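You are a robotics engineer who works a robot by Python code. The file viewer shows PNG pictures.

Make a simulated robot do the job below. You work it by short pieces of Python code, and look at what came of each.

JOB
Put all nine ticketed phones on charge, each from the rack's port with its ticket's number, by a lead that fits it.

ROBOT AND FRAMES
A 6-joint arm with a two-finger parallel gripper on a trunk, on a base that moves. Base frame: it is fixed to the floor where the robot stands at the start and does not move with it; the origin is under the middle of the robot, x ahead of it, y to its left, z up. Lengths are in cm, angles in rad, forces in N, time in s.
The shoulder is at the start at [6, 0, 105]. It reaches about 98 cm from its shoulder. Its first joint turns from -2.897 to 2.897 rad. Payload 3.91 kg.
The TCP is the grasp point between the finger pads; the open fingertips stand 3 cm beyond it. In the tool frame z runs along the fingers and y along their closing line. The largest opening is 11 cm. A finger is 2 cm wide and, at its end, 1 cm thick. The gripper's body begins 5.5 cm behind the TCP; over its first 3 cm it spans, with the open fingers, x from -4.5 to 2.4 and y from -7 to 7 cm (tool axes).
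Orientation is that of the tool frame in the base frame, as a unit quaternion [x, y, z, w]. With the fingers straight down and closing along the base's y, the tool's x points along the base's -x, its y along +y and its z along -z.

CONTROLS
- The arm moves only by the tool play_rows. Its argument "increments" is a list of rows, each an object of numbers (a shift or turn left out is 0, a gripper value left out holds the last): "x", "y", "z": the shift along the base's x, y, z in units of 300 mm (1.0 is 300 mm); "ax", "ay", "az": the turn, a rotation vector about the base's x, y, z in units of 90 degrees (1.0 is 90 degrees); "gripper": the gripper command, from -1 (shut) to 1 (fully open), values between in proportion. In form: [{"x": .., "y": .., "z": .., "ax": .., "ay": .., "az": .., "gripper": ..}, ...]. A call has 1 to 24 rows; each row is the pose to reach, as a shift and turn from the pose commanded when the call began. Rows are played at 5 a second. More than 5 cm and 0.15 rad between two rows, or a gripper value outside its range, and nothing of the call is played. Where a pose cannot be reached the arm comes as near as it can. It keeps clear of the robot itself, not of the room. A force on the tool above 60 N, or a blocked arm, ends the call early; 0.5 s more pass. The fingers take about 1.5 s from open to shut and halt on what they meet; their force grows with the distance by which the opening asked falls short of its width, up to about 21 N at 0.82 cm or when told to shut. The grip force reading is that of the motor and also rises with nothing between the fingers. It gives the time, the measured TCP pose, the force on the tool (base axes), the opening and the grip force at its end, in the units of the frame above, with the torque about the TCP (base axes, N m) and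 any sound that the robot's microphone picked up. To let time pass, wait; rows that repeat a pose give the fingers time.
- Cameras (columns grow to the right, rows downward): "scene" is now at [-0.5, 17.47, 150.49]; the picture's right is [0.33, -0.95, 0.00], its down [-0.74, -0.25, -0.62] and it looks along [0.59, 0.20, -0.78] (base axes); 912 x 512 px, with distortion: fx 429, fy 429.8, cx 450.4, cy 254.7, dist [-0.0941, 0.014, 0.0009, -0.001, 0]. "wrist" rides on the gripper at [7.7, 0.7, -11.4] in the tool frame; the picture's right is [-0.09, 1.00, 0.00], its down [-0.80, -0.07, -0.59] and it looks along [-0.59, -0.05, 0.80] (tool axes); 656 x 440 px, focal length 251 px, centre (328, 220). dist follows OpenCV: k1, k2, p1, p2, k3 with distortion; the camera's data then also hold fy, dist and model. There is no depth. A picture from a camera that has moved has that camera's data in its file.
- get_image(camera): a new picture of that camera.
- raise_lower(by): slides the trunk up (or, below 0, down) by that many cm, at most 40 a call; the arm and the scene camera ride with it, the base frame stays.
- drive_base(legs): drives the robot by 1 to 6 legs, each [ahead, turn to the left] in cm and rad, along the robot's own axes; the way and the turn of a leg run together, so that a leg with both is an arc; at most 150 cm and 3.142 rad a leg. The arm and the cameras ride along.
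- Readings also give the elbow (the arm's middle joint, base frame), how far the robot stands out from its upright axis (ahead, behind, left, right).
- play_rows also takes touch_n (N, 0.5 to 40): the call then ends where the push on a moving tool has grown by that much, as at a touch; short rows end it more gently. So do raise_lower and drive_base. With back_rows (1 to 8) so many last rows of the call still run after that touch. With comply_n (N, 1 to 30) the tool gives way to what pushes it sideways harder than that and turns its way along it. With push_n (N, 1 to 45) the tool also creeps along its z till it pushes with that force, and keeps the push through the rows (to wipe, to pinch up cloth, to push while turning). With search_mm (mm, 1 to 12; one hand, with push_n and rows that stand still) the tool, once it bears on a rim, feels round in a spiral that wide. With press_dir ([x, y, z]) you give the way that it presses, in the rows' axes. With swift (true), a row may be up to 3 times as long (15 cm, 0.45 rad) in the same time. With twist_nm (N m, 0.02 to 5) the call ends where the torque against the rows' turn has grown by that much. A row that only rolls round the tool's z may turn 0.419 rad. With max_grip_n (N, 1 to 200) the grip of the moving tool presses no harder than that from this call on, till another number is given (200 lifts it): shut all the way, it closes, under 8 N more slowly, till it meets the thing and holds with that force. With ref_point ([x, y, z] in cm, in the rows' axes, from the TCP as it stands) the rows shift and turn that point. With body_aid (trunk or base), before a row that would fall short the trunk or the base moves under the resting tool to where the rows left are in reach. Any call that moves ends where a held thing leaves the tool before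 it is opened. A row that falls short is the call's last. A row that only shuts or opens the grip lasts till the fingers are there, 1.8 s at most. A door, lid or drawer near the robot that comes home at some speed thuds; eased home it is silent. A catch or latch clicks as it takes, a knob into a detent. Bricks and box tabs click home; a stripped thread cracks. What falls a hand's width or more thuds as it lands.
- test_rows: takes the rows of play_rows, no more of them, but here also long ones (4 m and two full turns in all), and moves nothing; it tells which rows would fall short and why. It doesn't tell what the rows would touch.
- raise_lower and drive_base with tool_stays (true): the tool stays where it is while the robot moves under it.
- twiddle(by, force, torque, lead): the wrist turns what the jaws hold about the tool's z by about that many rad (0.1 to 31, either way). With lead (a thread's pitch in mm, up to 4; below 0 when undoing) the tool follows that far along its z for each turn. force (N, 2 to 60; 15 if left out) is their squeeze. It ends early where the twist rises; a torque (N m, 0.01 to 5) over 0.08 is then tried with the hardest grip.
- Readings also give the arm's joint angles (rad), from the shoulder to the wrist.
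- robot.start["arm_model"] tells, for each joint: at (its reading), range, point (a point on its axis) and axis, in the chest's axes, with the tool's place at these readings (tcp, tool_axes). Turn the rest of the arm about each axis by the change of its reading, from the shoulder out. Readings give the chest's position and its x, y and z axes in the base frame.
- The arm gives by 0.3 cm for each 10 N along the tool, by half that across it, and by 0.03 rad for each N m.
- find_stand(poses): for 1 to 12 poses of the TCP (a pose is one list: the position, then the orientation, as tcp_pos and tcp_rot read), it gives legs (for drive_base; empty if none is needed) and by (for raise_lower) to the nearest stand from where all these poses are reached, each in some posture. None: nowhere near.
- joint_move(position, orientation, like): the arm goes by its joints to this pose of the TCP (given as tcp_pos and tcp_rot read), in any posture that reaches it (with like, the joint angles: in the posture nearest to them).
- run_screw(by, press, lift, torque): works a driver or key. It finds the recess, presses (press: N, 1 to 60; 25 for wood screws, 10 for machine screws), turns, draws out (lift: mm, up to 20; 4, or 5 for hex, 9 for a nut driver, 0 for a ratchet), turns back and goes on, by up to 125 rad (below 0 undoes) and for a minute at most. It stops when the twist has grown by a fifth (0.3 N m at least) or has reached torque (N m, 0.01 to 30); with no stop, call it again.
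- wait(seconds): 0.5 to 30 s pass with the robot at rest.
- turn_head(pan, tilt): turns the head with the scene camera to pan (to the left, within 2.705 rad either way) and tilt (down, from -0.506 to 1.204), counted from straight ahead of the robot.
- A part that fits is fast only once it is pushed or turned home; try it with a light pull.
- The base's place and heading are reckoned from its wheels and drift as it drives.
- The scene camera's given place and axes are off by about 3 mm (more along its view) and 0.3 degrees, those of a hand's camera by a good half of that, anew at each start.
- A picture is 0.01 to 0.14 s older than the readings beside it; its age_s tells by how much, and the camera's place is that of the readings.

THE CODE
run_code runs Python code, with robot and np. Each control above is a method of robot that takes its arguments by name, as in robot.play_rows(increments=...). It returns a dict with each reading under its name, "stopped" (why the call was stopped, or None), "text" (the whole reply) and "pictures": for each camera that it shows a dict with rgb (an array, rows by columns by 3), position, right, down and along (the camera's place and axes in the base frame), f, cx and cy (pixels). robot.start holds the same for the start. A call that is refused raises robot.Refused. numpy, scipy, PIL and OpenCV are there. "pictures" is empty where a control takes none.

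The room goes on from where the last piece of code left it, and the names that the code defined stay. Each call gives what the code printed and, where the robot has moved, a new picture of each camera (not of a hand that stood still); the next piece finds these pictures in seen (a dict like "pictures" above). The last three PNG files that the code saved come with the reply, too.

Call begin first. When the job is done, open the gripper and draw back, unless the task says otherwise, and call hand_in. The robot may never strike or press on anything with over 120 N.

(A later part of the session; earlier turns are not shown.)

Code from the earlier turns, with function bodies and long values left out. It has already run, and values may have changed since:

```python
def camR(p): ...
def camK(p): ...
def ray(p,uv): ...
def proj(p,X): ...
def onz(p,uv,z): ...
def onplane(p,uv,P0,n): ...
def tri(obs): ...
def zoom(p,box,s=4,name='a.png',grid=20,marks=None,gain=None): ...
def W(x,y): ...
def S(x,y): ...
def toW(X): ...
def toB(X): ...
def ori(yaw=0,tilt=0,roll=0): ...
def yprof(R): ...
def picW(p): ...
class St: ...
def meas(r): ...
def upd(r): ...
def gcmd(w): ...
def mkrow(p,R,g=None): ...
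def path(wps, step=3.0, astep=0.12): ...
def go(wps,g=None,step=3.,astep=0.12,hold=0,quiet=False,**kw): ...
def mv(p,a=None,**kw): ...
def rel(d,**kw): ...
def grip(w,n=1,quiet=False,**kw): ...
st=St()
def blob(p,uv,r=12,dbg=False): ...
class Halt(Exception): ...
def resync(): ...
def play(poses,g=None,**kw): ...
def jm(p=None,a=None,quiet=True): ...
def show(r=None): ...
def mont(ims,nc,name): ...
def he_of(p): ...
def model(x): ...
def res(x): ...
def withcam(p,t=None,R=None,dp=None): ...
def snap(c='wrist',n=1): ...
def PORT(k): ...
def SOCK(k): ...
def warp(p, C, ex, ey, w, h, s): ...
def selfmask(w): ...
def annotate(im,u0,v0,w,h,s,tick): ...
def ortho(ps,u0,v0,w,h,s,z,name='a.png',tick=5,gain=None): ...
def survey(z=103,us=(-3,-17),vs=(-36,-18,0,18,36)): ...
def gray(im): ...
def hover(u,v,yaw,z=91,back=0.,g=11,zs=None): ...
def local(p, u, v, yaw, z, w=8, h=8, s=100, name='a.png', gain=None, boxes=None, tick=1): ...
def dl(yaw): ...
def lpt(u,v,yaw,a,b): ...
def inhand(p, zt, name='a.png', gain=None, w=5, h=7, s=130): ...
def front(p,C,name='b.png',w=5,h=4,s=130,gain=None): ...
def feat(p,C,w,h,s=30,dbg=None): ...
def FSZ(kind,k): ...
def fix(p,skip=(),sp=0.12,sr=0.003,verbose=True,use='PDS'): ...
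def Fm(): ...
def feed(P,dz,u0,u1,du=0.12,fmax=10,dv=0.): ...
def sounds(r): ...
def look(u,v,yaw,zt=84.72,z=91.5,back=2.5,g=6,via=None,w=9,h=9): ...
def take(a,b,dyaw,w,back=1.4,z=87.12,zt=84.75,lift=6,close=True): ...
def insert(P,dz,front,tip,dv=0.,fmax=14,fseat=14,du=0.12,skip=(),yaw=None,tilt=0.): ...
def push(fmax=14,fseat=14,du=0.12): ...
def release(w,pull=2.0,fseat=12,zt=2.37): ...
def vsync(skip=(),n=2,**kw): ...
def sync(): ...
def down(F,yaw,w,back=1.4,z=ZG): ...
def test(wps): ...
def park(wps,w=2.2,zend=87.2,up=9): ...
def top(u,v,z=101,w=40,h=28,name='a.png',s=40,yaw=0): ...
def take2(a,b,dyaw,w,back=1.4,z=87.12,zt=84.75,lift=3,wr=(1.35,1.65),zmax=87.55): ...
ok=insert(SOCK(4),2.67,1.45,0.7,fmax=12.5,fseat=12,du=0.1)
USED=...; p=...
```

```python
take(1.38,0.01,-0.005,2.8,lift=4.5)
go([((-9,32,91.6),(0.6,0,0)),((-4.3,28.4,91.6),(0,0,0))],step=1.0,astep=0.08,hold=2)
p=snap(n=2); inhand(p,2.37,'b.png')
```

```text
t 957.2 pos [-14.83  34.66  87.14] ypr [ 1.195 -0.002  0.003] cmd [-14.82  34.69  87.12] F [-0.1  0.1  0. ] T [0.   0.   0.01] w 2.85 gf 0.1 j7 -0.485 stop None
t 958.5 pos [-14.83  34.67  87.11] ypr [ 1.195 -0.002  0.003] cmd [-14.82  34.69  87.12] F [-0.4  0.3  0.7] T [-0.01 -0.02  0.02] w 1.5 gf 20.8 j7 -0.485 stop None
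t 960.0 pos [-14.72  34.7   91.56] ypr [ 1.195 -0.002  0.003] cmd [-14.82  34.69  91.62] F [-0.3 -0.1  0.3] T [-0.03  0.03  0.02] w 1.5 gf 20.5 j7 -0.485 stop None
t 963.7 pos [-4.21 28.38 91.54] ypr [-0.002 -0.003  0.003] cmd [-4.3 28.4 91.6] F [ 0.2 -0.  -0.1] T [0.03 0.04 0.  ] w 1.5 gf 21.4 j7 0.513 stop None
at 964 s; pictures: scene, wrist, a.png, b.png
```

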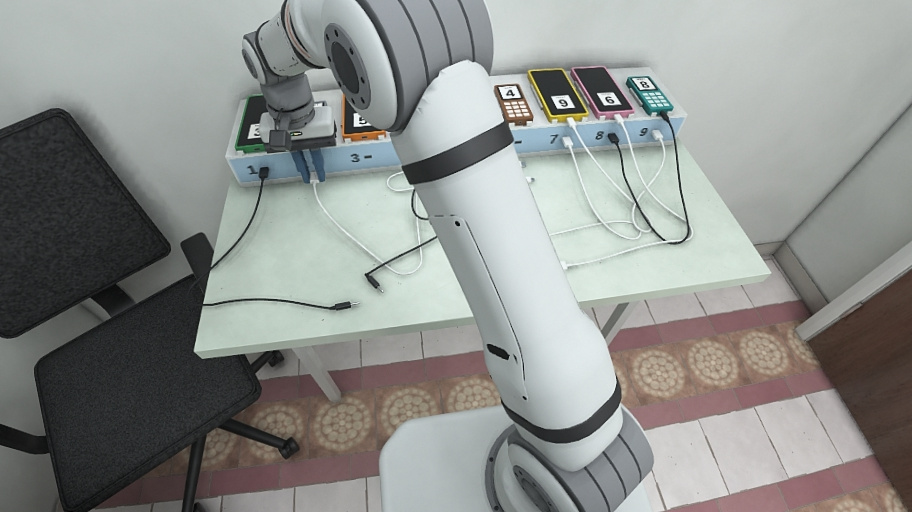

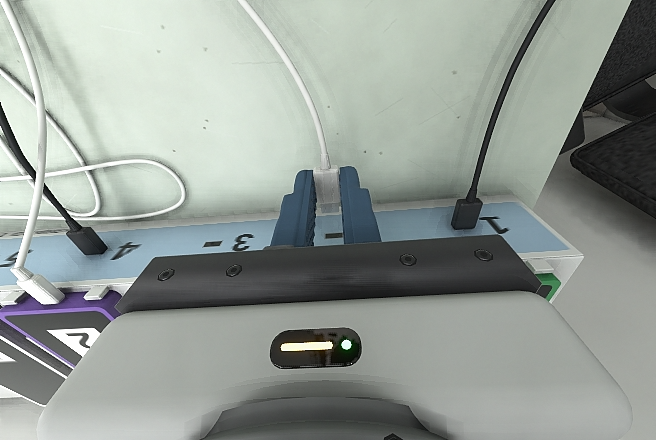

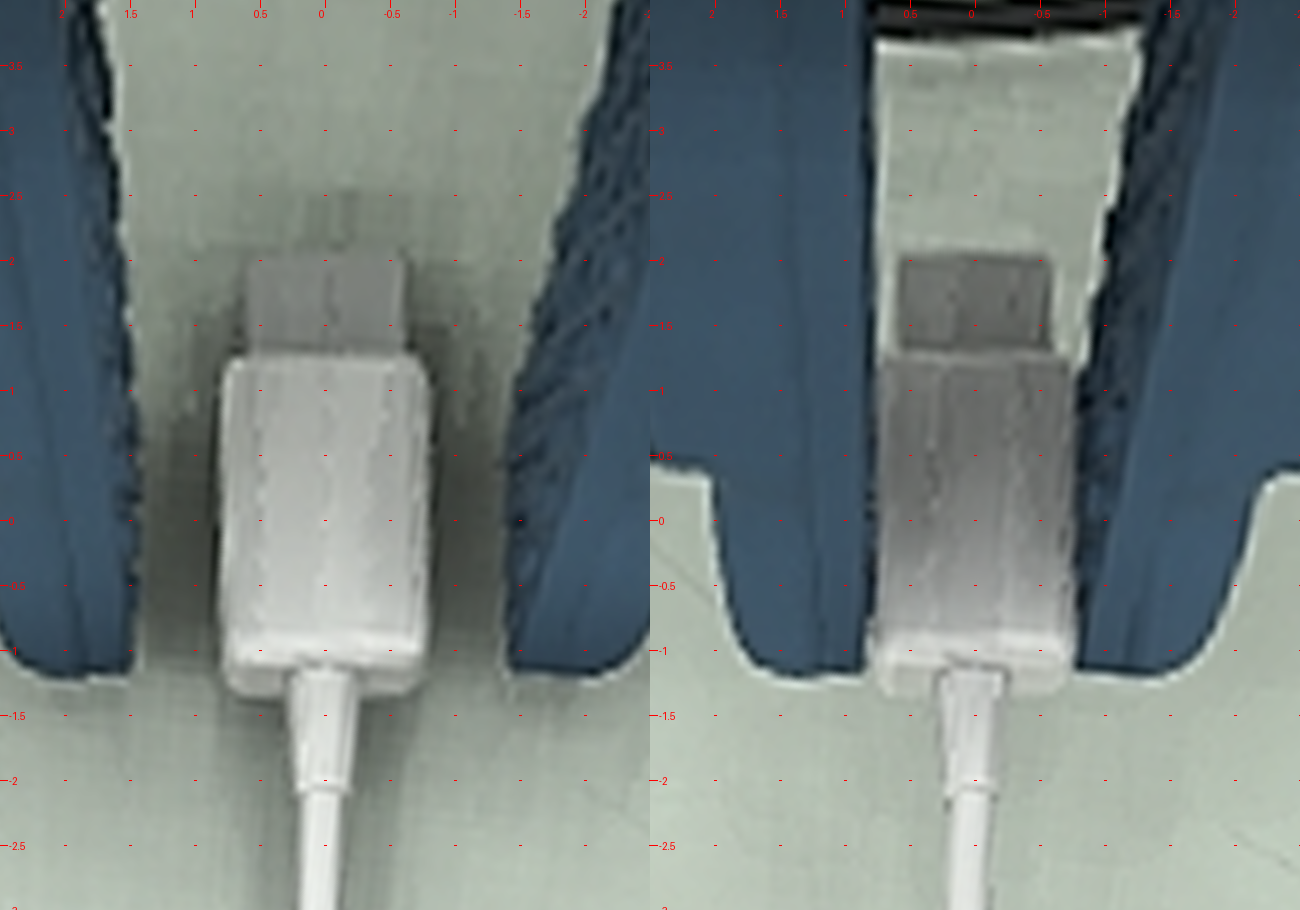

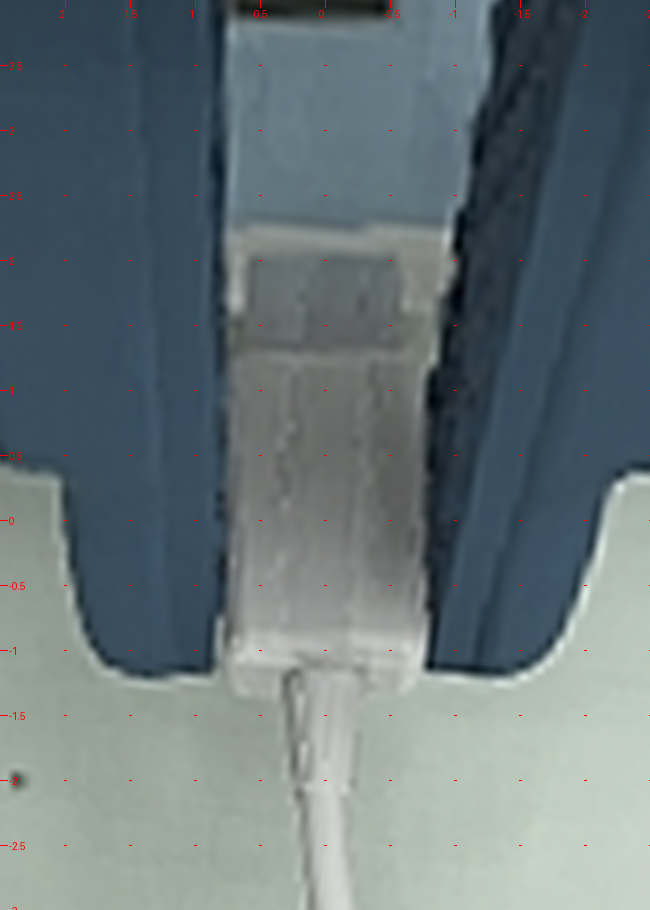

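```python
ok=insert(PORT(2),2.68,1.29,0.95,fseat=13)
if ok and release(2.7):
    USED+=[('P',2)]; sync()
    p=look(-28.5,24.0,-1.5,zt=84.8,g=3,back=2,via=[((-22,25,102),(-1.0,0,0))])
else: mont([inhand(q,2.37,None) for q in (st.q0,snap(n=2))],3,'a.png')
```

```text
fix [ 0.005  0.022 -0.101] [0.    0.    0.001] P2(-0.0,-0.0) P3(0.3,0.1) D3(-0.3,-0.1)
fix [ 0.008 -0.045  0.012] [-0.001 -0.     0.001] P2(-0.0,0.0) P3(0.2,0.0) D3(-0.4,-0.1) D4(-0.0,0.1)
gap 1.08 meas 0.99 F [ 0.1  0.2 -0.6] dv 0.00 dz 2.68 w 1.5
gap 0.96 meas 0.94 F [ 0.3 -0.1 -0.5] dv 0.00 dz 2.68 w 1.5
gap 0.84 meas 0.78 F [-0.7  0.2 -2. ] dv 0.00 dz 2.68 w 1.5
gap 0.72 meas 0.88 F [-1.5  0.2 -2.1] dv 0.00 dz 2.64 w 1.5
gap 0.60 meas 0.83 F [-2.7  0.1 -0.3] dv 0.00 dz 2.61 w 1.5
gap 0.48 meas 0.67 F [-3.9  0.3 -0.2] dv 0.00 dz 2.61 w 1.5
gap 0.36 meas 0.65 F [-5.  -0.  -0.4] dv 0.00 dz 2.61 w 1.5
gap 0.24 meas 0.48 F [-6.1  0.3 -0.5] dv 0.00 dz 2.61 w 1.5
gap 0.12 meas 0.46 F [-9.7 -1.6 -0.1] dv 0.00 dz 2.61 w 1.5
gap -0.00 meas 0.42 F [-10.4   0.   -0.3] dv -0.02 dz 2.61 w 1.5
gap -0.12 meas 0.33 F [-11.9   0.3   0.2] dv -0.02 dz 2.61 w 1.5
gap -0.24 meas 0.04 F [-9.1  0.8  0.2] dv -0.02 dz 2.61 w 1.5 heard: snap
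gap -0.36 meas -0.16 F [-8.8 -1.4 -1.2] dv -0.01 dz 2.61 w 1.5
gap -0.48 meas -0.18 F [-10.1   0.2  -1.3] dv -0.03 dz 2.59 w 1.5
gap -0.60 meas -0.20 F [-15.7  -1.9   0. ] dv -0.03 dz 2.56 w 1.5
pull test held: True -0.45/-0.19/-11.0 -0.30/-0.18/-8.5 -0.15/-0.17/-3.3 -0.10/-0.17/-3.5 -0.05/-0.16/-0.8 -0.00/-0.16/-0.3 0.05/-0.15/1.4 0.10/-0.15/1.8 0.15/-0.15/3.8 0.05/-0.15/1.5 -0.05/-0.16/-0.6 -0.15/-0.16/-3.3 -0.25/-0.17/-5.3 -0.35/-0.18/-7.8 -0.45/-0.19/-10.2 -0.55/-0.19/-12.9 -0.43/-0.19/-10.6 -0.31/-0.18/-7.9 -0.19/-0.17/-2.8 -0.13/-0.17/-3.0 -0.07/-0.15/-1.2
t 1002.3 pos [ -2.02  28.49 103.04] ypr [-0.002 -0.006  0.002] cmd [ -1.97  28.36 103.  ] F [-0.2 -0.5  0.4] T [-0.   -0.02 -0.01] w 2.72 gf 0.1 j7 0.497 stop None
at 1008 s; pictures: scene, wrist, b.png, a.png
```

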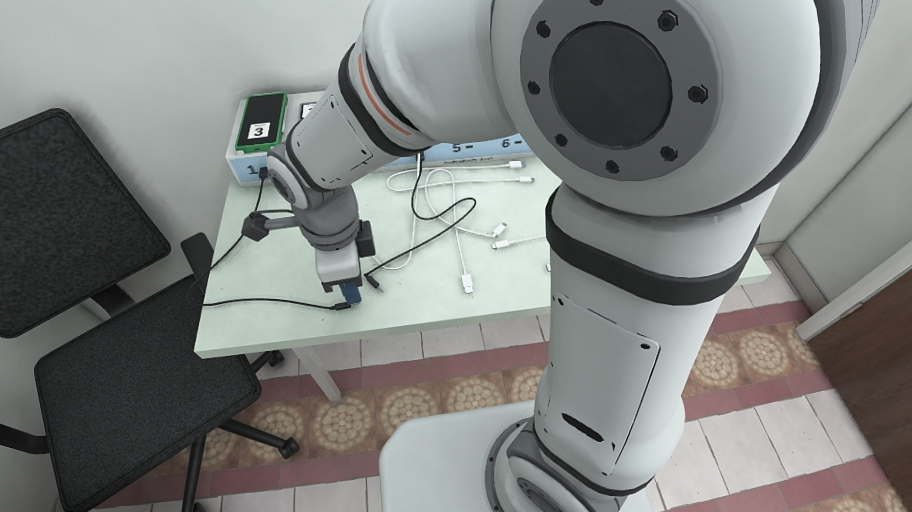

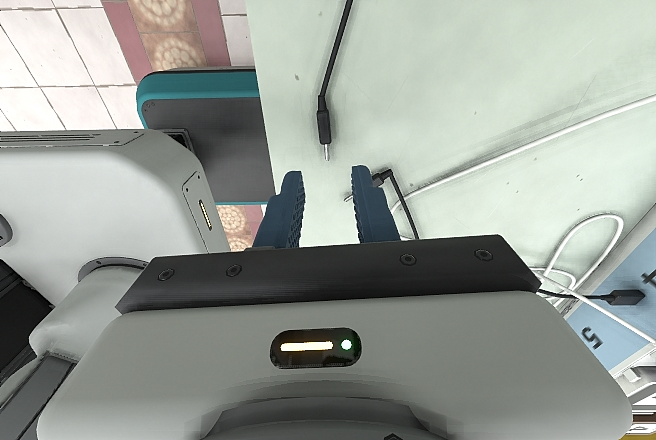

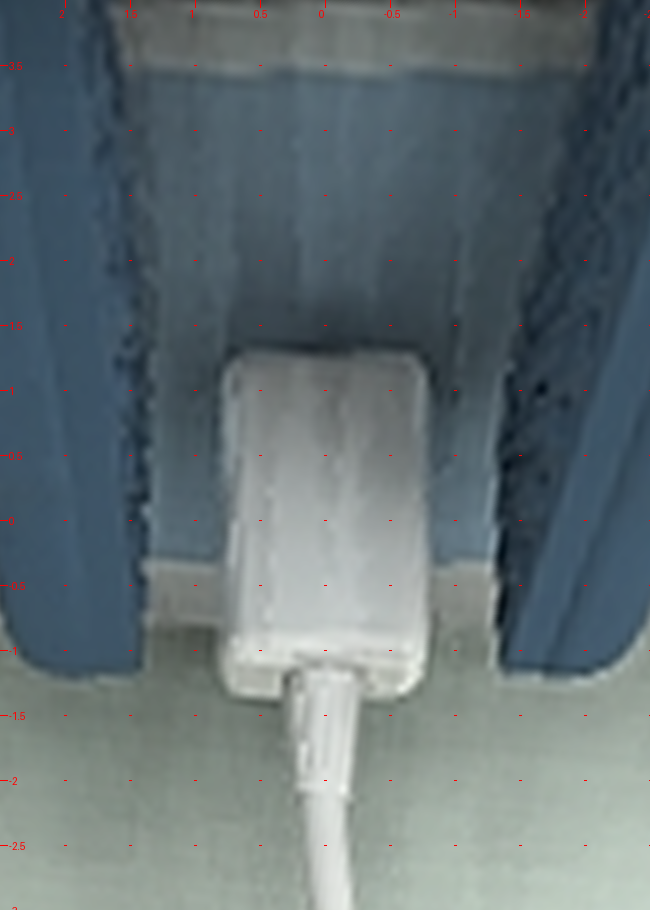

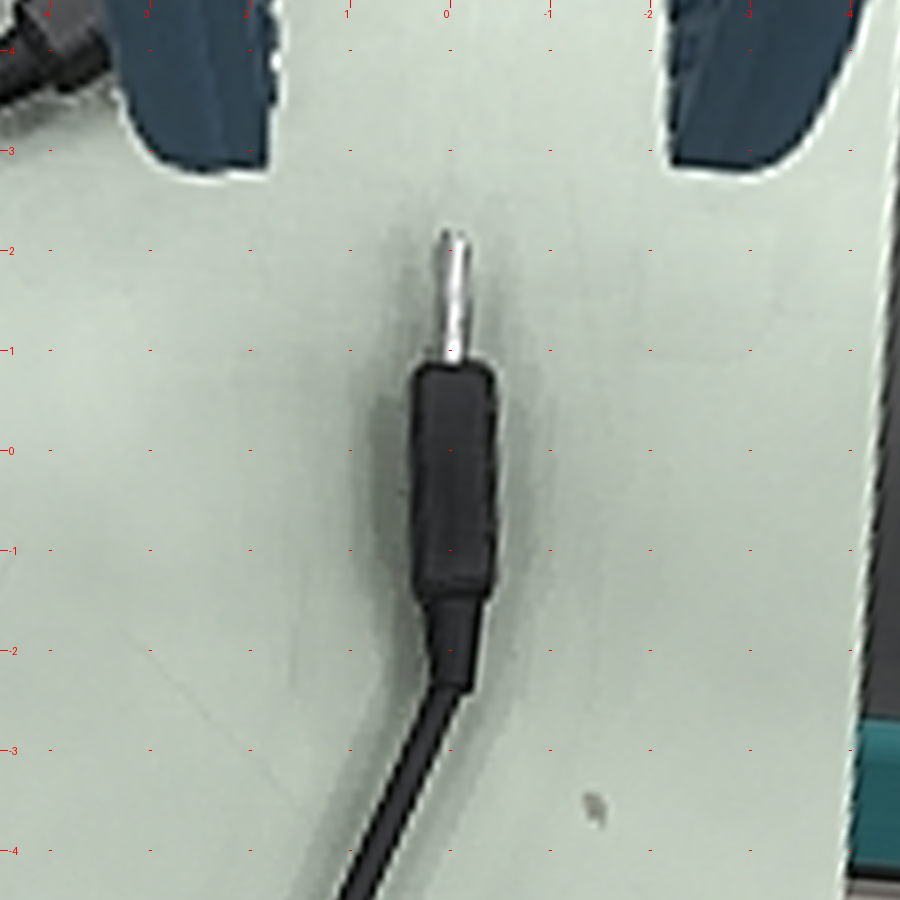

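```python
take(0.9,-0.03,0.0,2.2,back=1.62,z=87.12,zt=84.83,lift=6)
go([((-24,13,98),(-1.2,0,0)),((-12,15,100),(-0.7,0,0)),((-5,26,99),(-0.1,0,0)),((-4.6,28.4,96),(0,0,0))],step=1.2,astep=0.08,hold=2)
p=snap(n=2); inhand(p,2.29,'b.png')
```

```text
t 1012.4 pos [-28.46  24.62  87.06] ypr [-1.5    0.002 -0.004] cmd [-28.58  24.72  87.12] F [ 0.2  0.  -0.2] T [-0.04  0.   -0.03] w 2.21 gf 0.0 j7 2.25 stop None
t 1013.7 pos [-28.54  24.66  87.2 ] ypr [-1.5    0.002 -0.004] cmd [-28.58  24.72  87.12] F [-0.4 -0.   0.6] T [0.03 0.02 0.01] w 0.8 gf 20.9 j7 2.248 stop None
t 1015.4 pos [-28.63  24.86  93.12] ypr [-1.5    0.002 -0.004] cmd [-28.58  24.72  93.12] F [-0.4  0.  -0. ] T [ 0.03  0.03 -0.02] w 0.8 gf 21.0 j7 2.251 stop None
t 1024.1 pos [-4.61 28.47 95.83] ypr [ 0. -0.  0.] cmd [-4.6 28.4 96. ] F [ 0.4  0.6 -0.1] T [-0.01 -0.    0.02] w 0.8 gf 21.1 j7 0.52 stop None
at 1024 s; pictures: scene, wrist, a.png, b.png
```

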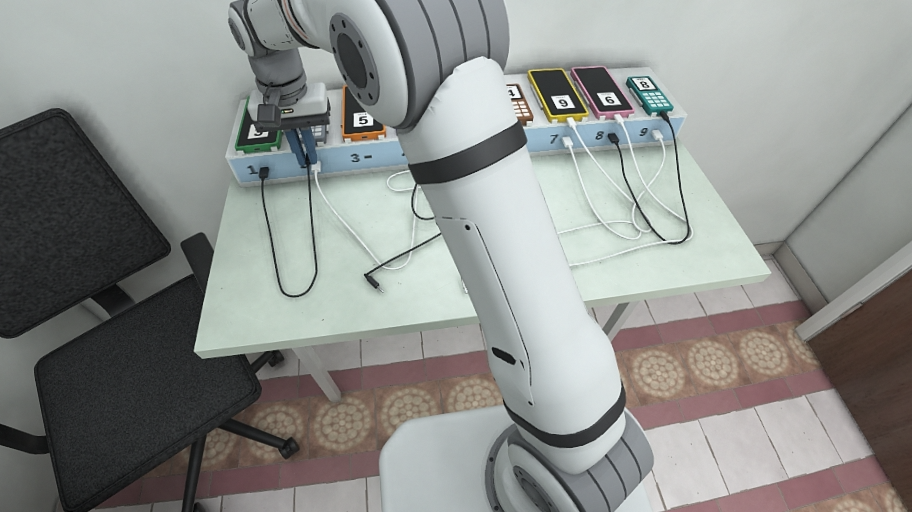

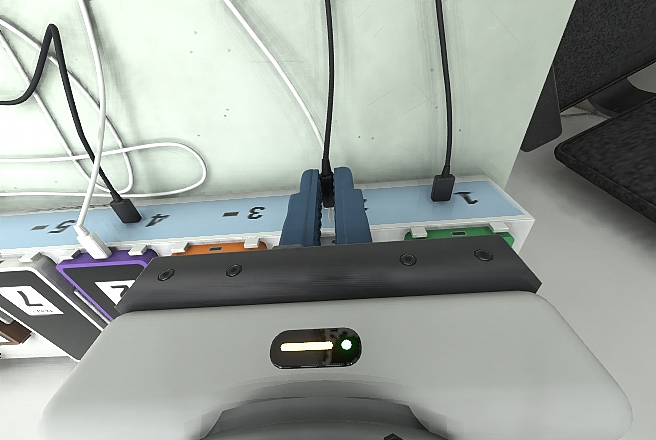

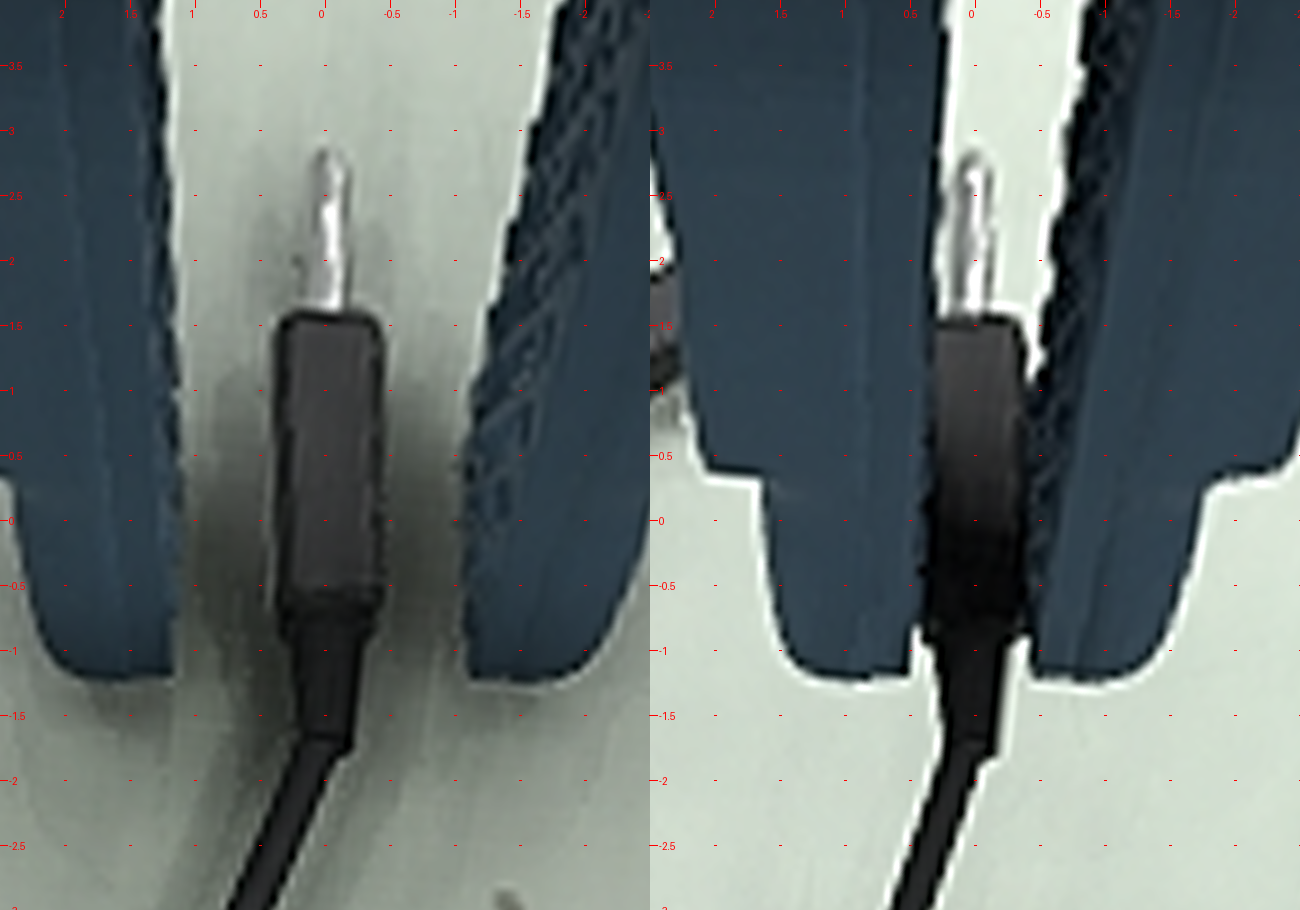

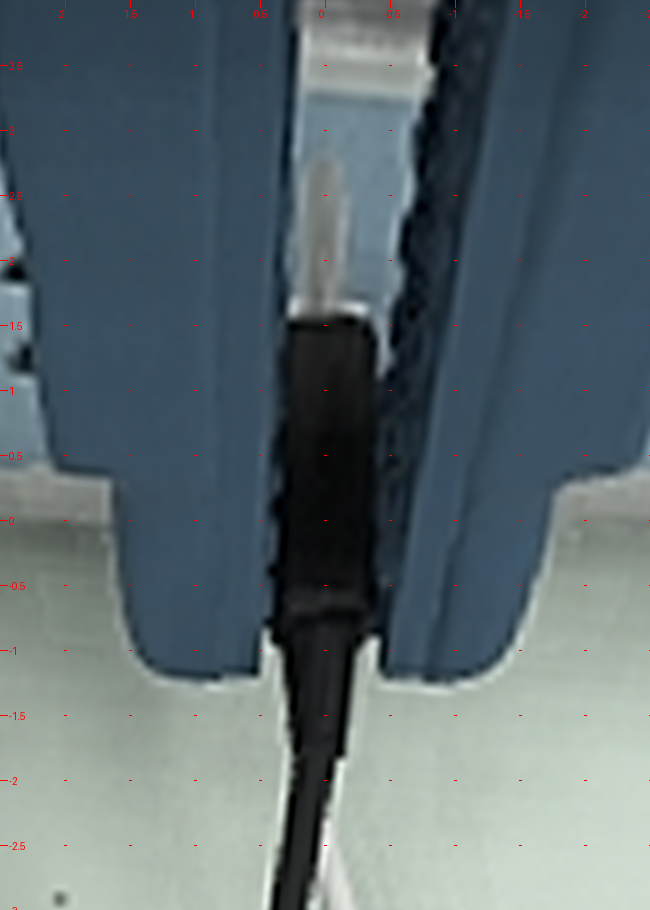

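```python
ok=insert(SOCK(2),2.67,1.6,1.4,fmax=12.5,fseat=12,du=0.11)
if ok and release(1.9,fseat=10,zt=2.29):
    USED+=[('S',2)]; sync()
    ps=survey(us=(-5,-21),vs=(-10,8,26))
    ortho(ps,-15.5,10,64,38,26,84.5,'a.png')
else: mont([inhand(q,2.29,None) for q in (st.q0,snap(n=2))],3,'a.png')
```

```text
fix [ 0.047 -0.029 -0.021] [0.    0.001 0.004] D1(0.6,-0.1) S1(-0.2,-0.1) S2(-0.4,0.1) P3(0.4,0.1) D3(-0.1,-0.0) S3(0.3,-0.0) D4(-0.1,-0.0)
fix [-0.022 -0.023  0.01 ] [-0.001  0.001  0.003] D1(0.8,-0.0) S1(-0.2,-0.1) S2(-0.1,0.0) P3(0.0,0.1) D3(-0.5,-0.1) S3(0.2,-0.0) D4(-0.0,0.1)
gap 1.54 meas 1.51 F [ 0.1  0.1 -0.3] dv 0.00 dz 2.67 w 0.8
gap 1.43 meas 1.51 F [ 0.4 -0.3 -0.1] dv 0.00 dz 2.67 w 0.8
gap 1.32 meas 1.30 F [-0.2  0.6 -0.1] dv 0.00 dz 2.67 w 0.8
gap 1.21 meas 1.16 F [-0.9  0.1  1.6] dv 0.00 dz 2.67 w 0.8
gap 1.10 meas 1.26 F [-1.4  0.8  1.1] dv 0.00 dz 2.70 w 0.8
gap 0.99 meas 1.05 F [-2.3 -0.6  0.9] dv 0.01 dz 2.72 w 0.8
gap 0.88 meas 1.02 F [-3.   0.2  0.8] dv 0.01 dz 2.73 w 0.8
gap 0.77 meas 0.86 F [-2.4 -0.5  0.5] dv 0.01 dz 2.75 w 0.8
gap 0.66 meas 0.82 F [-2.8 -0.3  0.3] dv 0.01 dz 2.75 w 0.8
gap 0.55 meas 0.84 F [-4.   0.1  0.6] dv 0.01 dz 2.75 w 0.8
gap 0.44 meas 0.82 F [-5.1 -0.   0.3] dv 0.01 dz 2.75 w 0.8
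gap 0.33 meas 0.58 F [-6.3  0.1  0.5] dv 0.01 dz 2.75 w 0.8
gap 0.22 meas 0.54 F [-8.  -0.3  0.3] dv 0.01 dz 2.75 w 0.8
gap 0.11 meas 0.41 F [-9.3 -0.9  0.2] dv 0.01 dz 2.75 w 0.8
gap 0.00 meas 0.38 F [-10.   -0.3   0.1] dv -0.00 dz 2.75 w 0.8
gap -0.11 meas 0.27 F [-8.1 -0.8  0.3] dv -0.00 dz 2.75 w 0.8
gap -0.22 meas 0.10 F [-8.3  0.4  0.5] dv -0.01 dz 2.75 w 0.8 heard: snap
gap -0.33 meas -0.01 F [-8.3  0.5  0.8] dv -0.01 dz 2.75 w 0.8
gap -0.44 meas -0.01 F [-10.1   0.4   1.2] dv -0.01 dz 2.76 w 0.8
gap -0.55 meas -0.02 F [-13.2  -1.7   1.1] dv -0.01 dz 2.78 w 0.8
pull test held: True -0.40/-0.02/-10.1 -0.25/-0.01/-7.5 -0.10/-0.00/-3.1 -0.05/-0.00/-2.7 0.00/0.11/-0.5 0.05/0.10/-0.2 0.10/0.12/0.5 0.15/0.12/0.5 0.20/0.13/2.3 0.10/0.12/0.1 0.00/-0.06/-1.3 -0.10/-0.07/-3.5 -0.20/-0.08/-6.0 -0.30/-0.09/-8.6 -0.40/-0.09/-10.6 -0.28/-0.09/-8.2 -0.16/-0.08/-5.6 -0.10/-0.08/-3.3 -0.04/-0.08/-3.5 0.02/0.06/-0.5
t 1066.0 pos [ -2.06  28.27 103.13] ypr [ 0.    -0.003 -0.001] cmd [ -1.93  28.38 103.  ] F [ 0.2 -0.5  0.6] T [-0.02  0.01 -0.01] w 1.9 gf 0.0 j7 0.497 stop None
at 1075 s; pictures: scene, wrist, b.png, a.png
```

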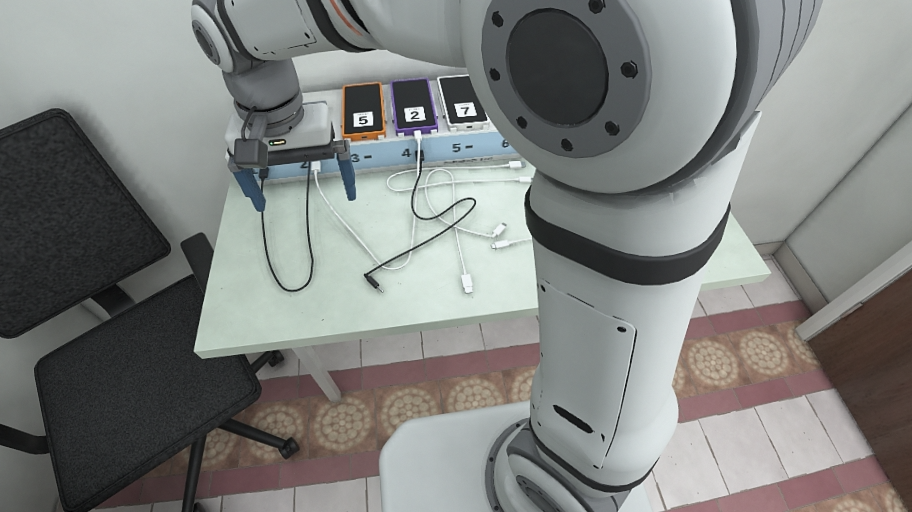

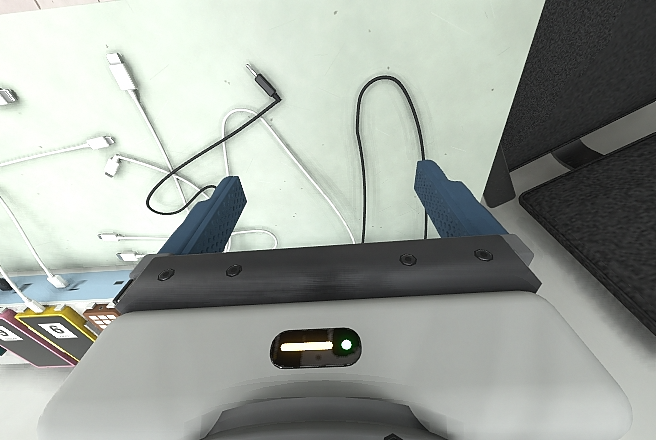

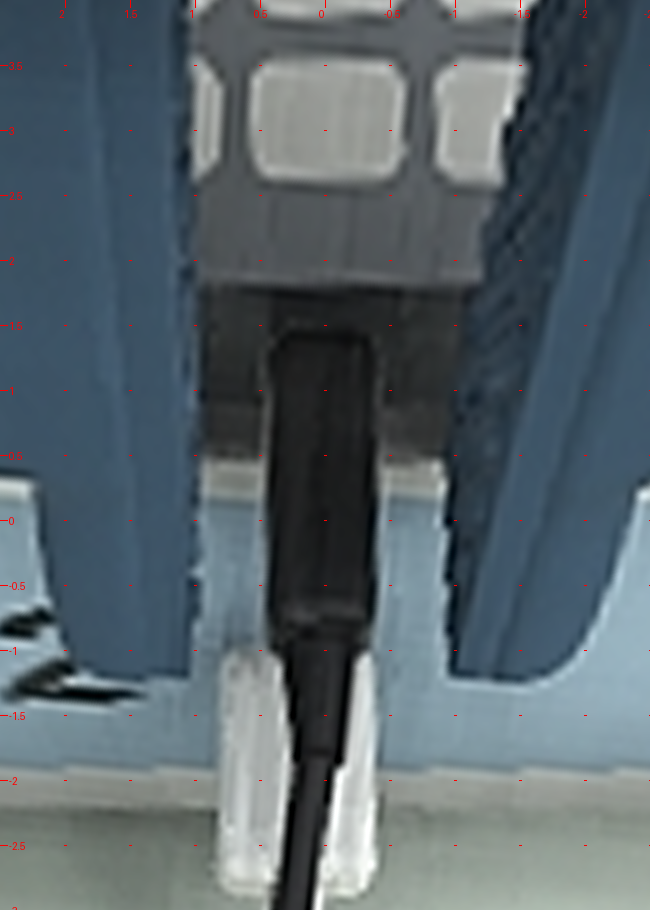

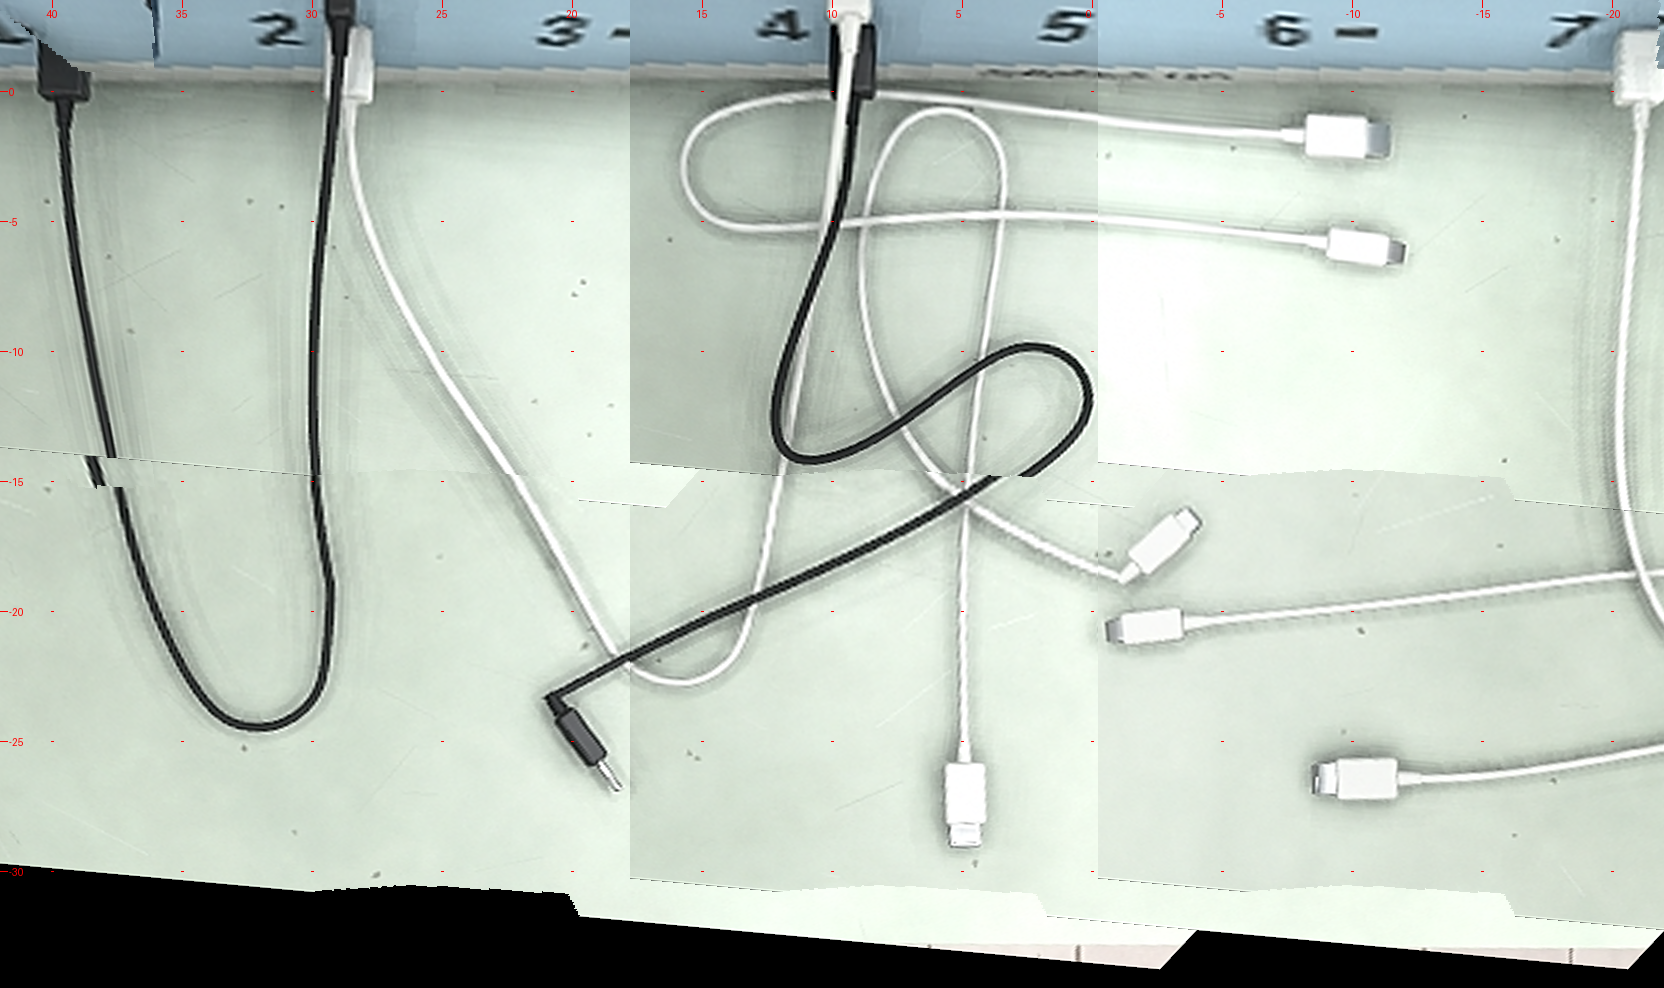

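```python
ps=survey(us=(-5,-19),vs=(-18,-6,6,18,28))
ortho(ps,-15,2,56,38,28,84.4,'a.png',tick=2)
print(st.p, USED)
```

```text
[-19.  28. 103.] [('P', 9), ('P', 7), ('S', 7), ('S', 9), ('P', 8), ('S', 8), ('P', 1), ('P', 4), ('S', 4), ('P', 2), ('S', 2)]
at 1088 s; pictures: scene, wrist, a.png
```

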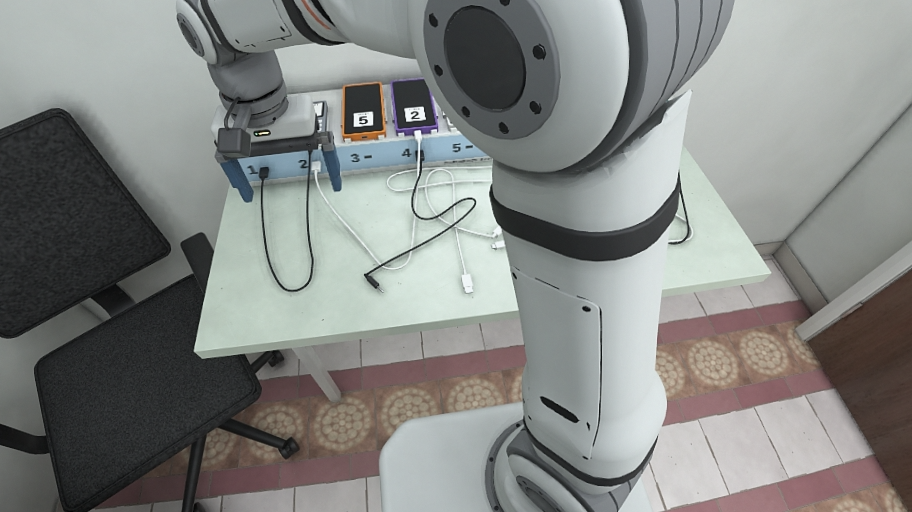

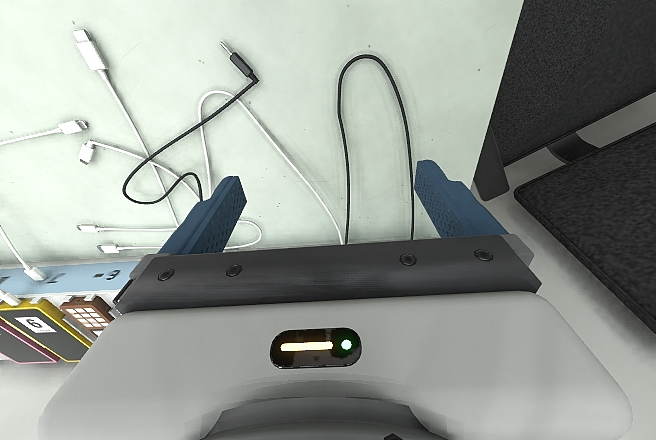

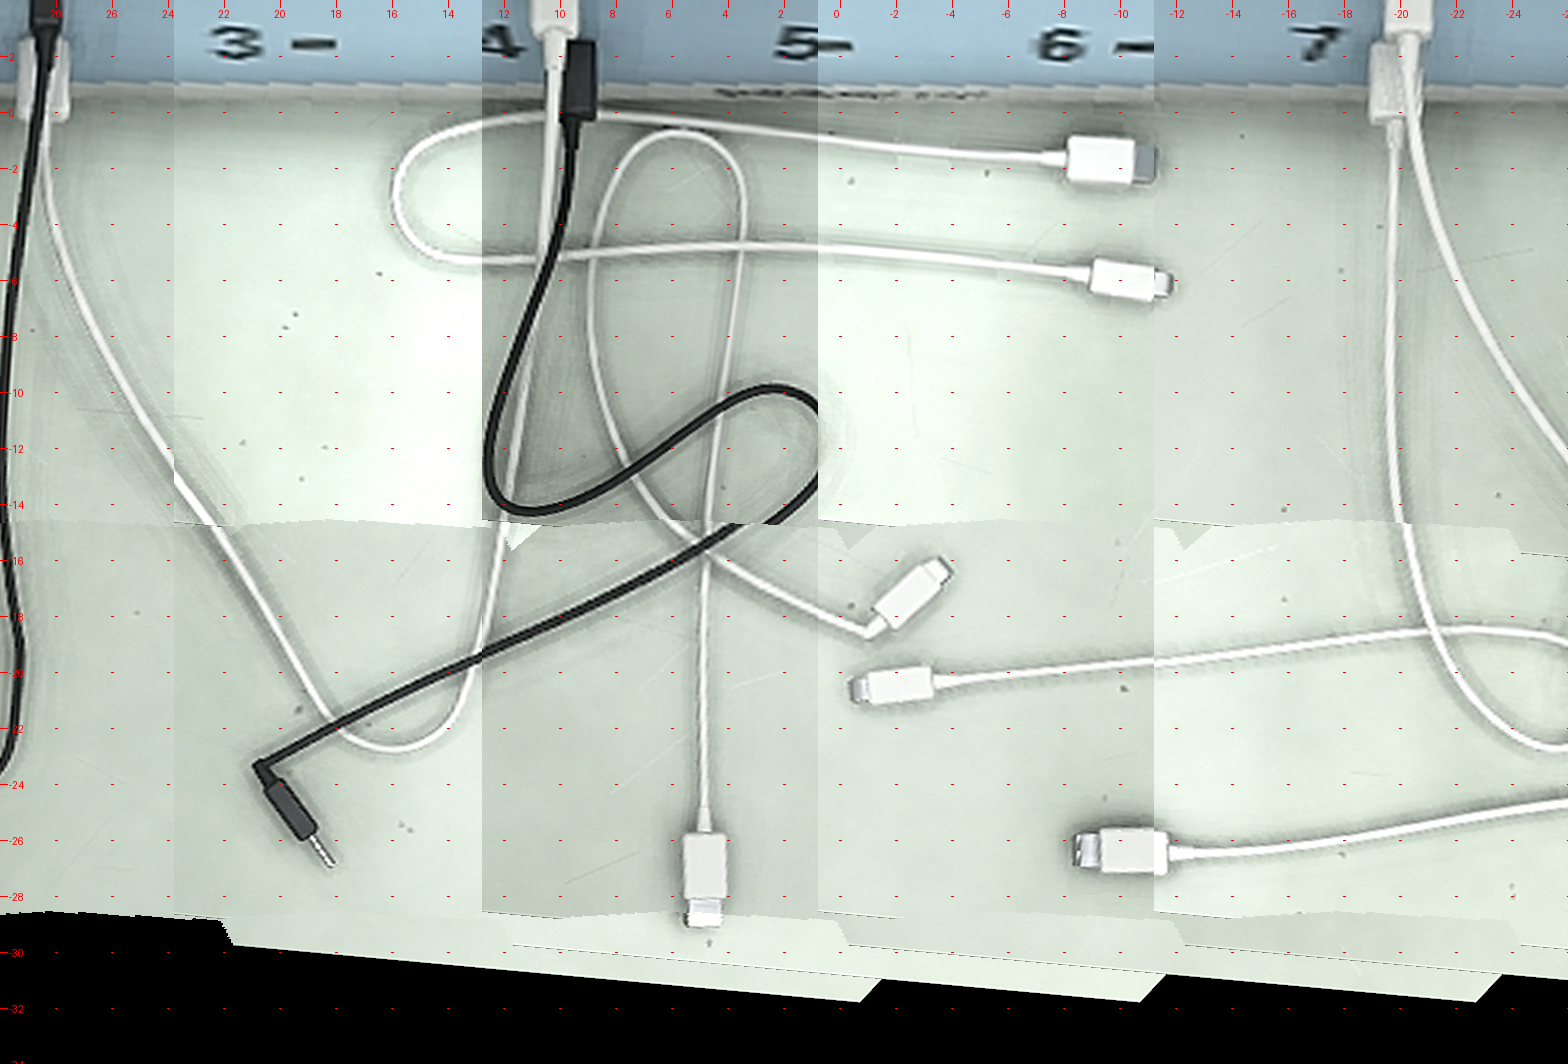

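```python
look(-24.9,19.6,0.59,zt=84.8,back=1.0)
```

```text
at 1090 s; pictures: scene, wrist, a.png
```

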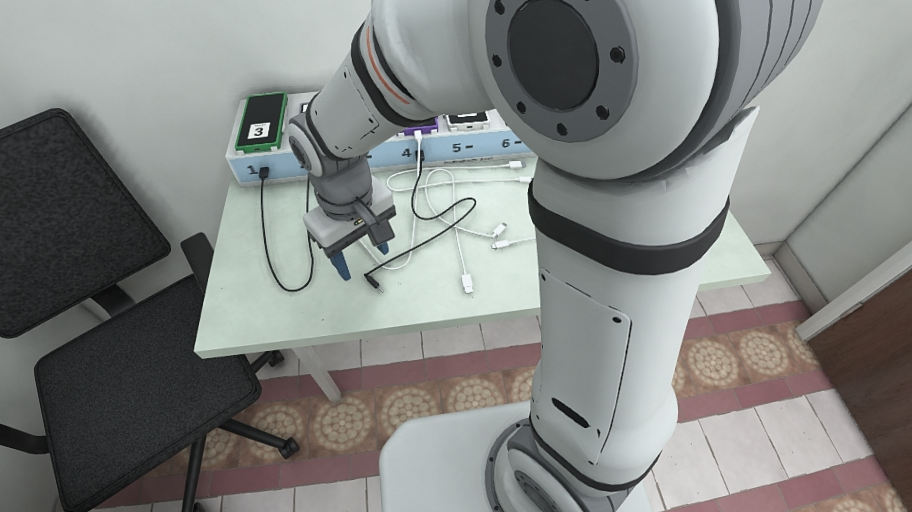

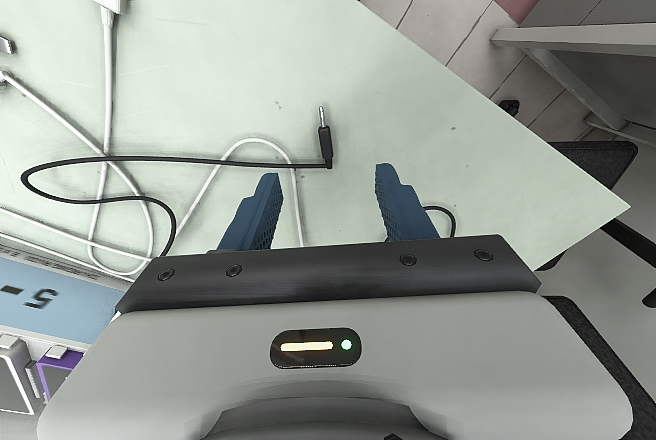

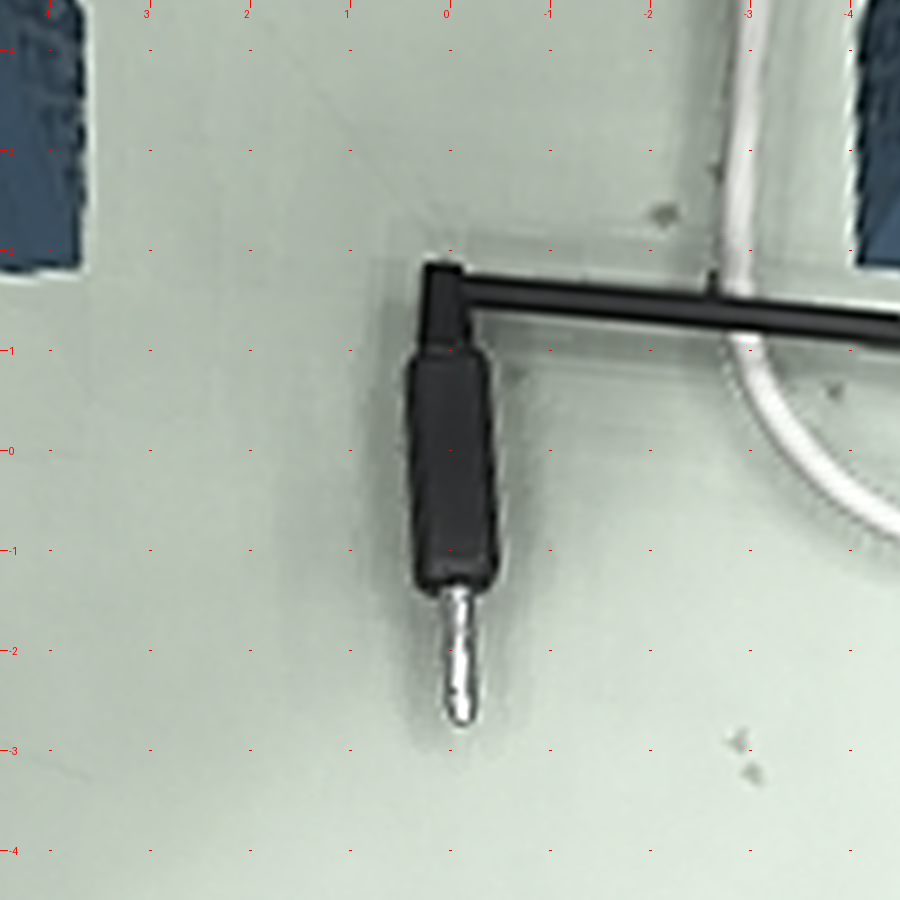

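```python
take2(-0.25,-0.02,0.04,2.2,back=0,z=87.12,zt=84.83,lift=3,wr=(0.65,0.95))
test([((-26,30,100),(-0.6,0,0)),((-27,34,116),(-1.2,0,0)),((-28,16,114),(-1.4,0,0)),((-28,36,88),(-1.57,0,0))])
```

```text
t 1094.8 pos [-25.13  19.39  87.24] ypr [ 0.634 -0.001 -0.004] cmd [-25.1   19.44  87.12] F [ 0.2 -0.3 -0.2] T [-0.01 -0.   -0.03] w 2.16 gf 0.1 j7 -0.045 stop None
t 1096.0 pos [-25.13  19.39  87.21] ypr [ 0.634 -0.001 -0.004] cmd [-25.1   19.44  87.12] F [ 0.  -0.3 -0.1] T [ 0.01 -0.01  0.02] w 0.78 gf 20.9 j7 -0.045 stop None
every row is in reach
at 1097 s; pictures: scene, wrist, a.png
```

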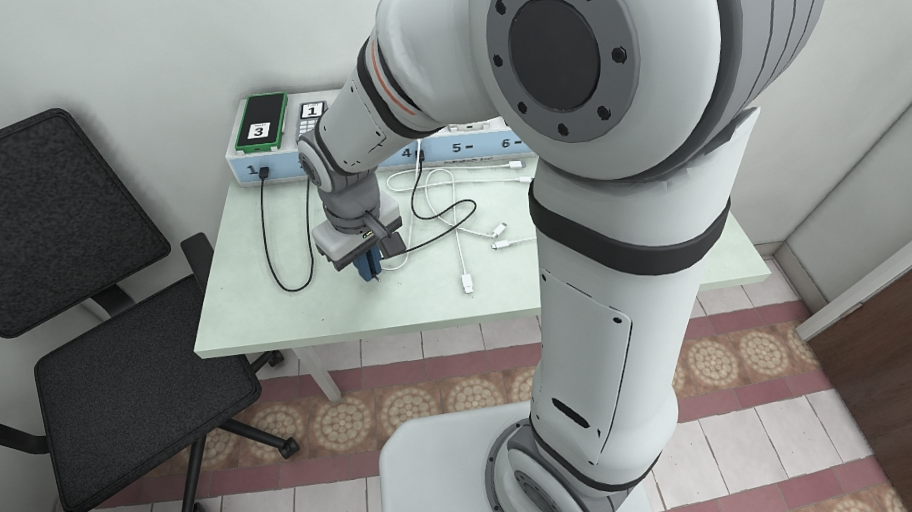

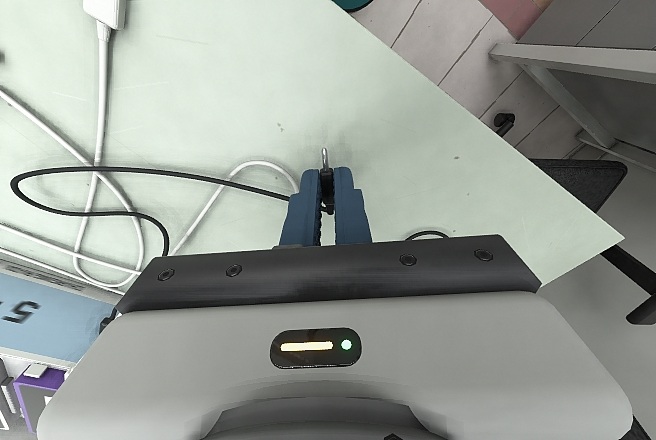

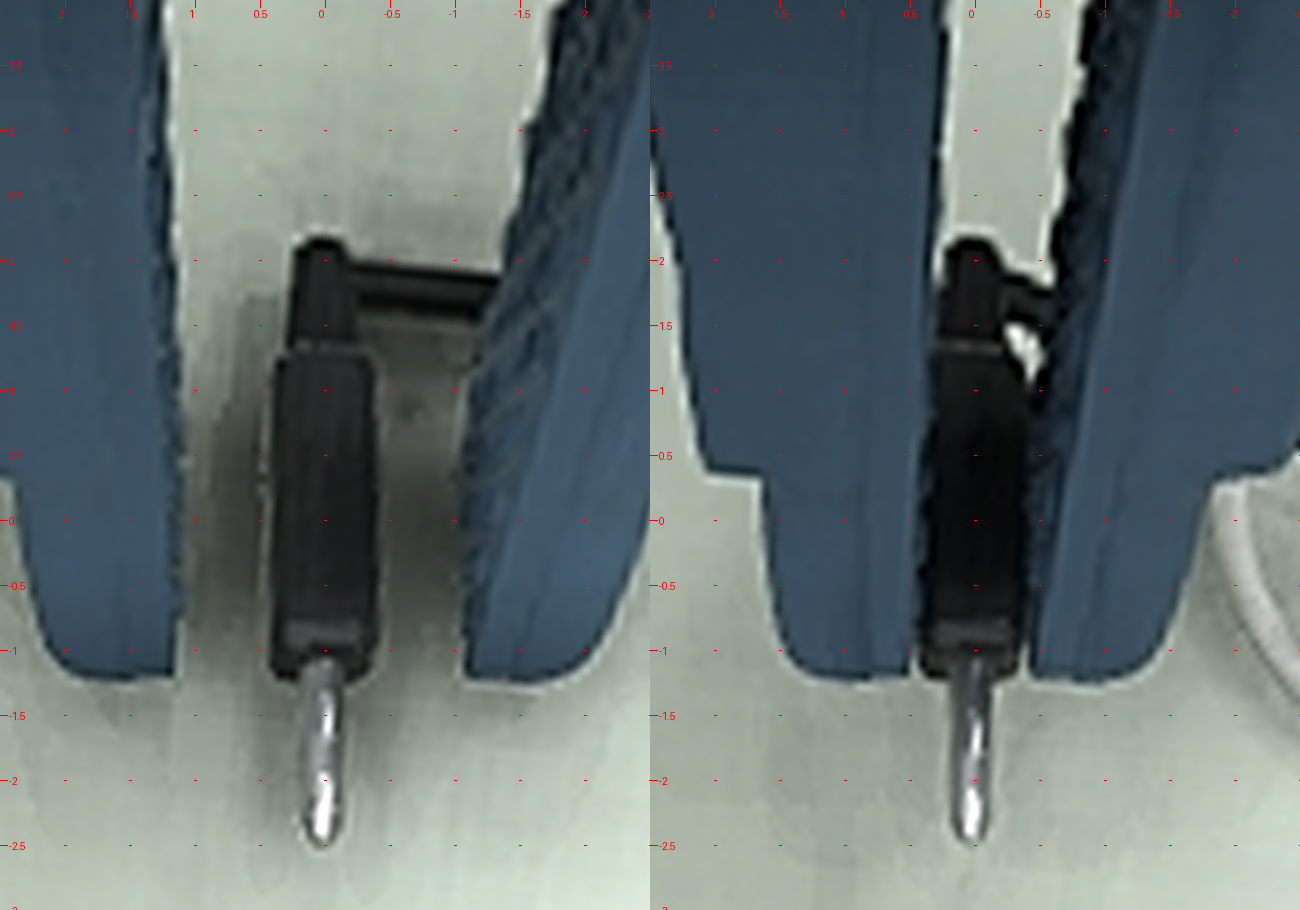

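```python
go([((-26,27,96),(-0.6,0,0)),((-27,34,114),(-1.2,0,0))],step=1.5,astep=0.1,hold=3)
```

```text
t 1103.6 pos [-27.08  34.03 114.11] ypr [-1.2    0.003 -0.003] cmd [-27.  34. 114.] F [-0.   0.1 -0.1] T [-0.04 -0.01  0.  ] w 0.78 gf 21.2 j7 2.075 stop None
at 1104 s; pictures: scene, wrist
```

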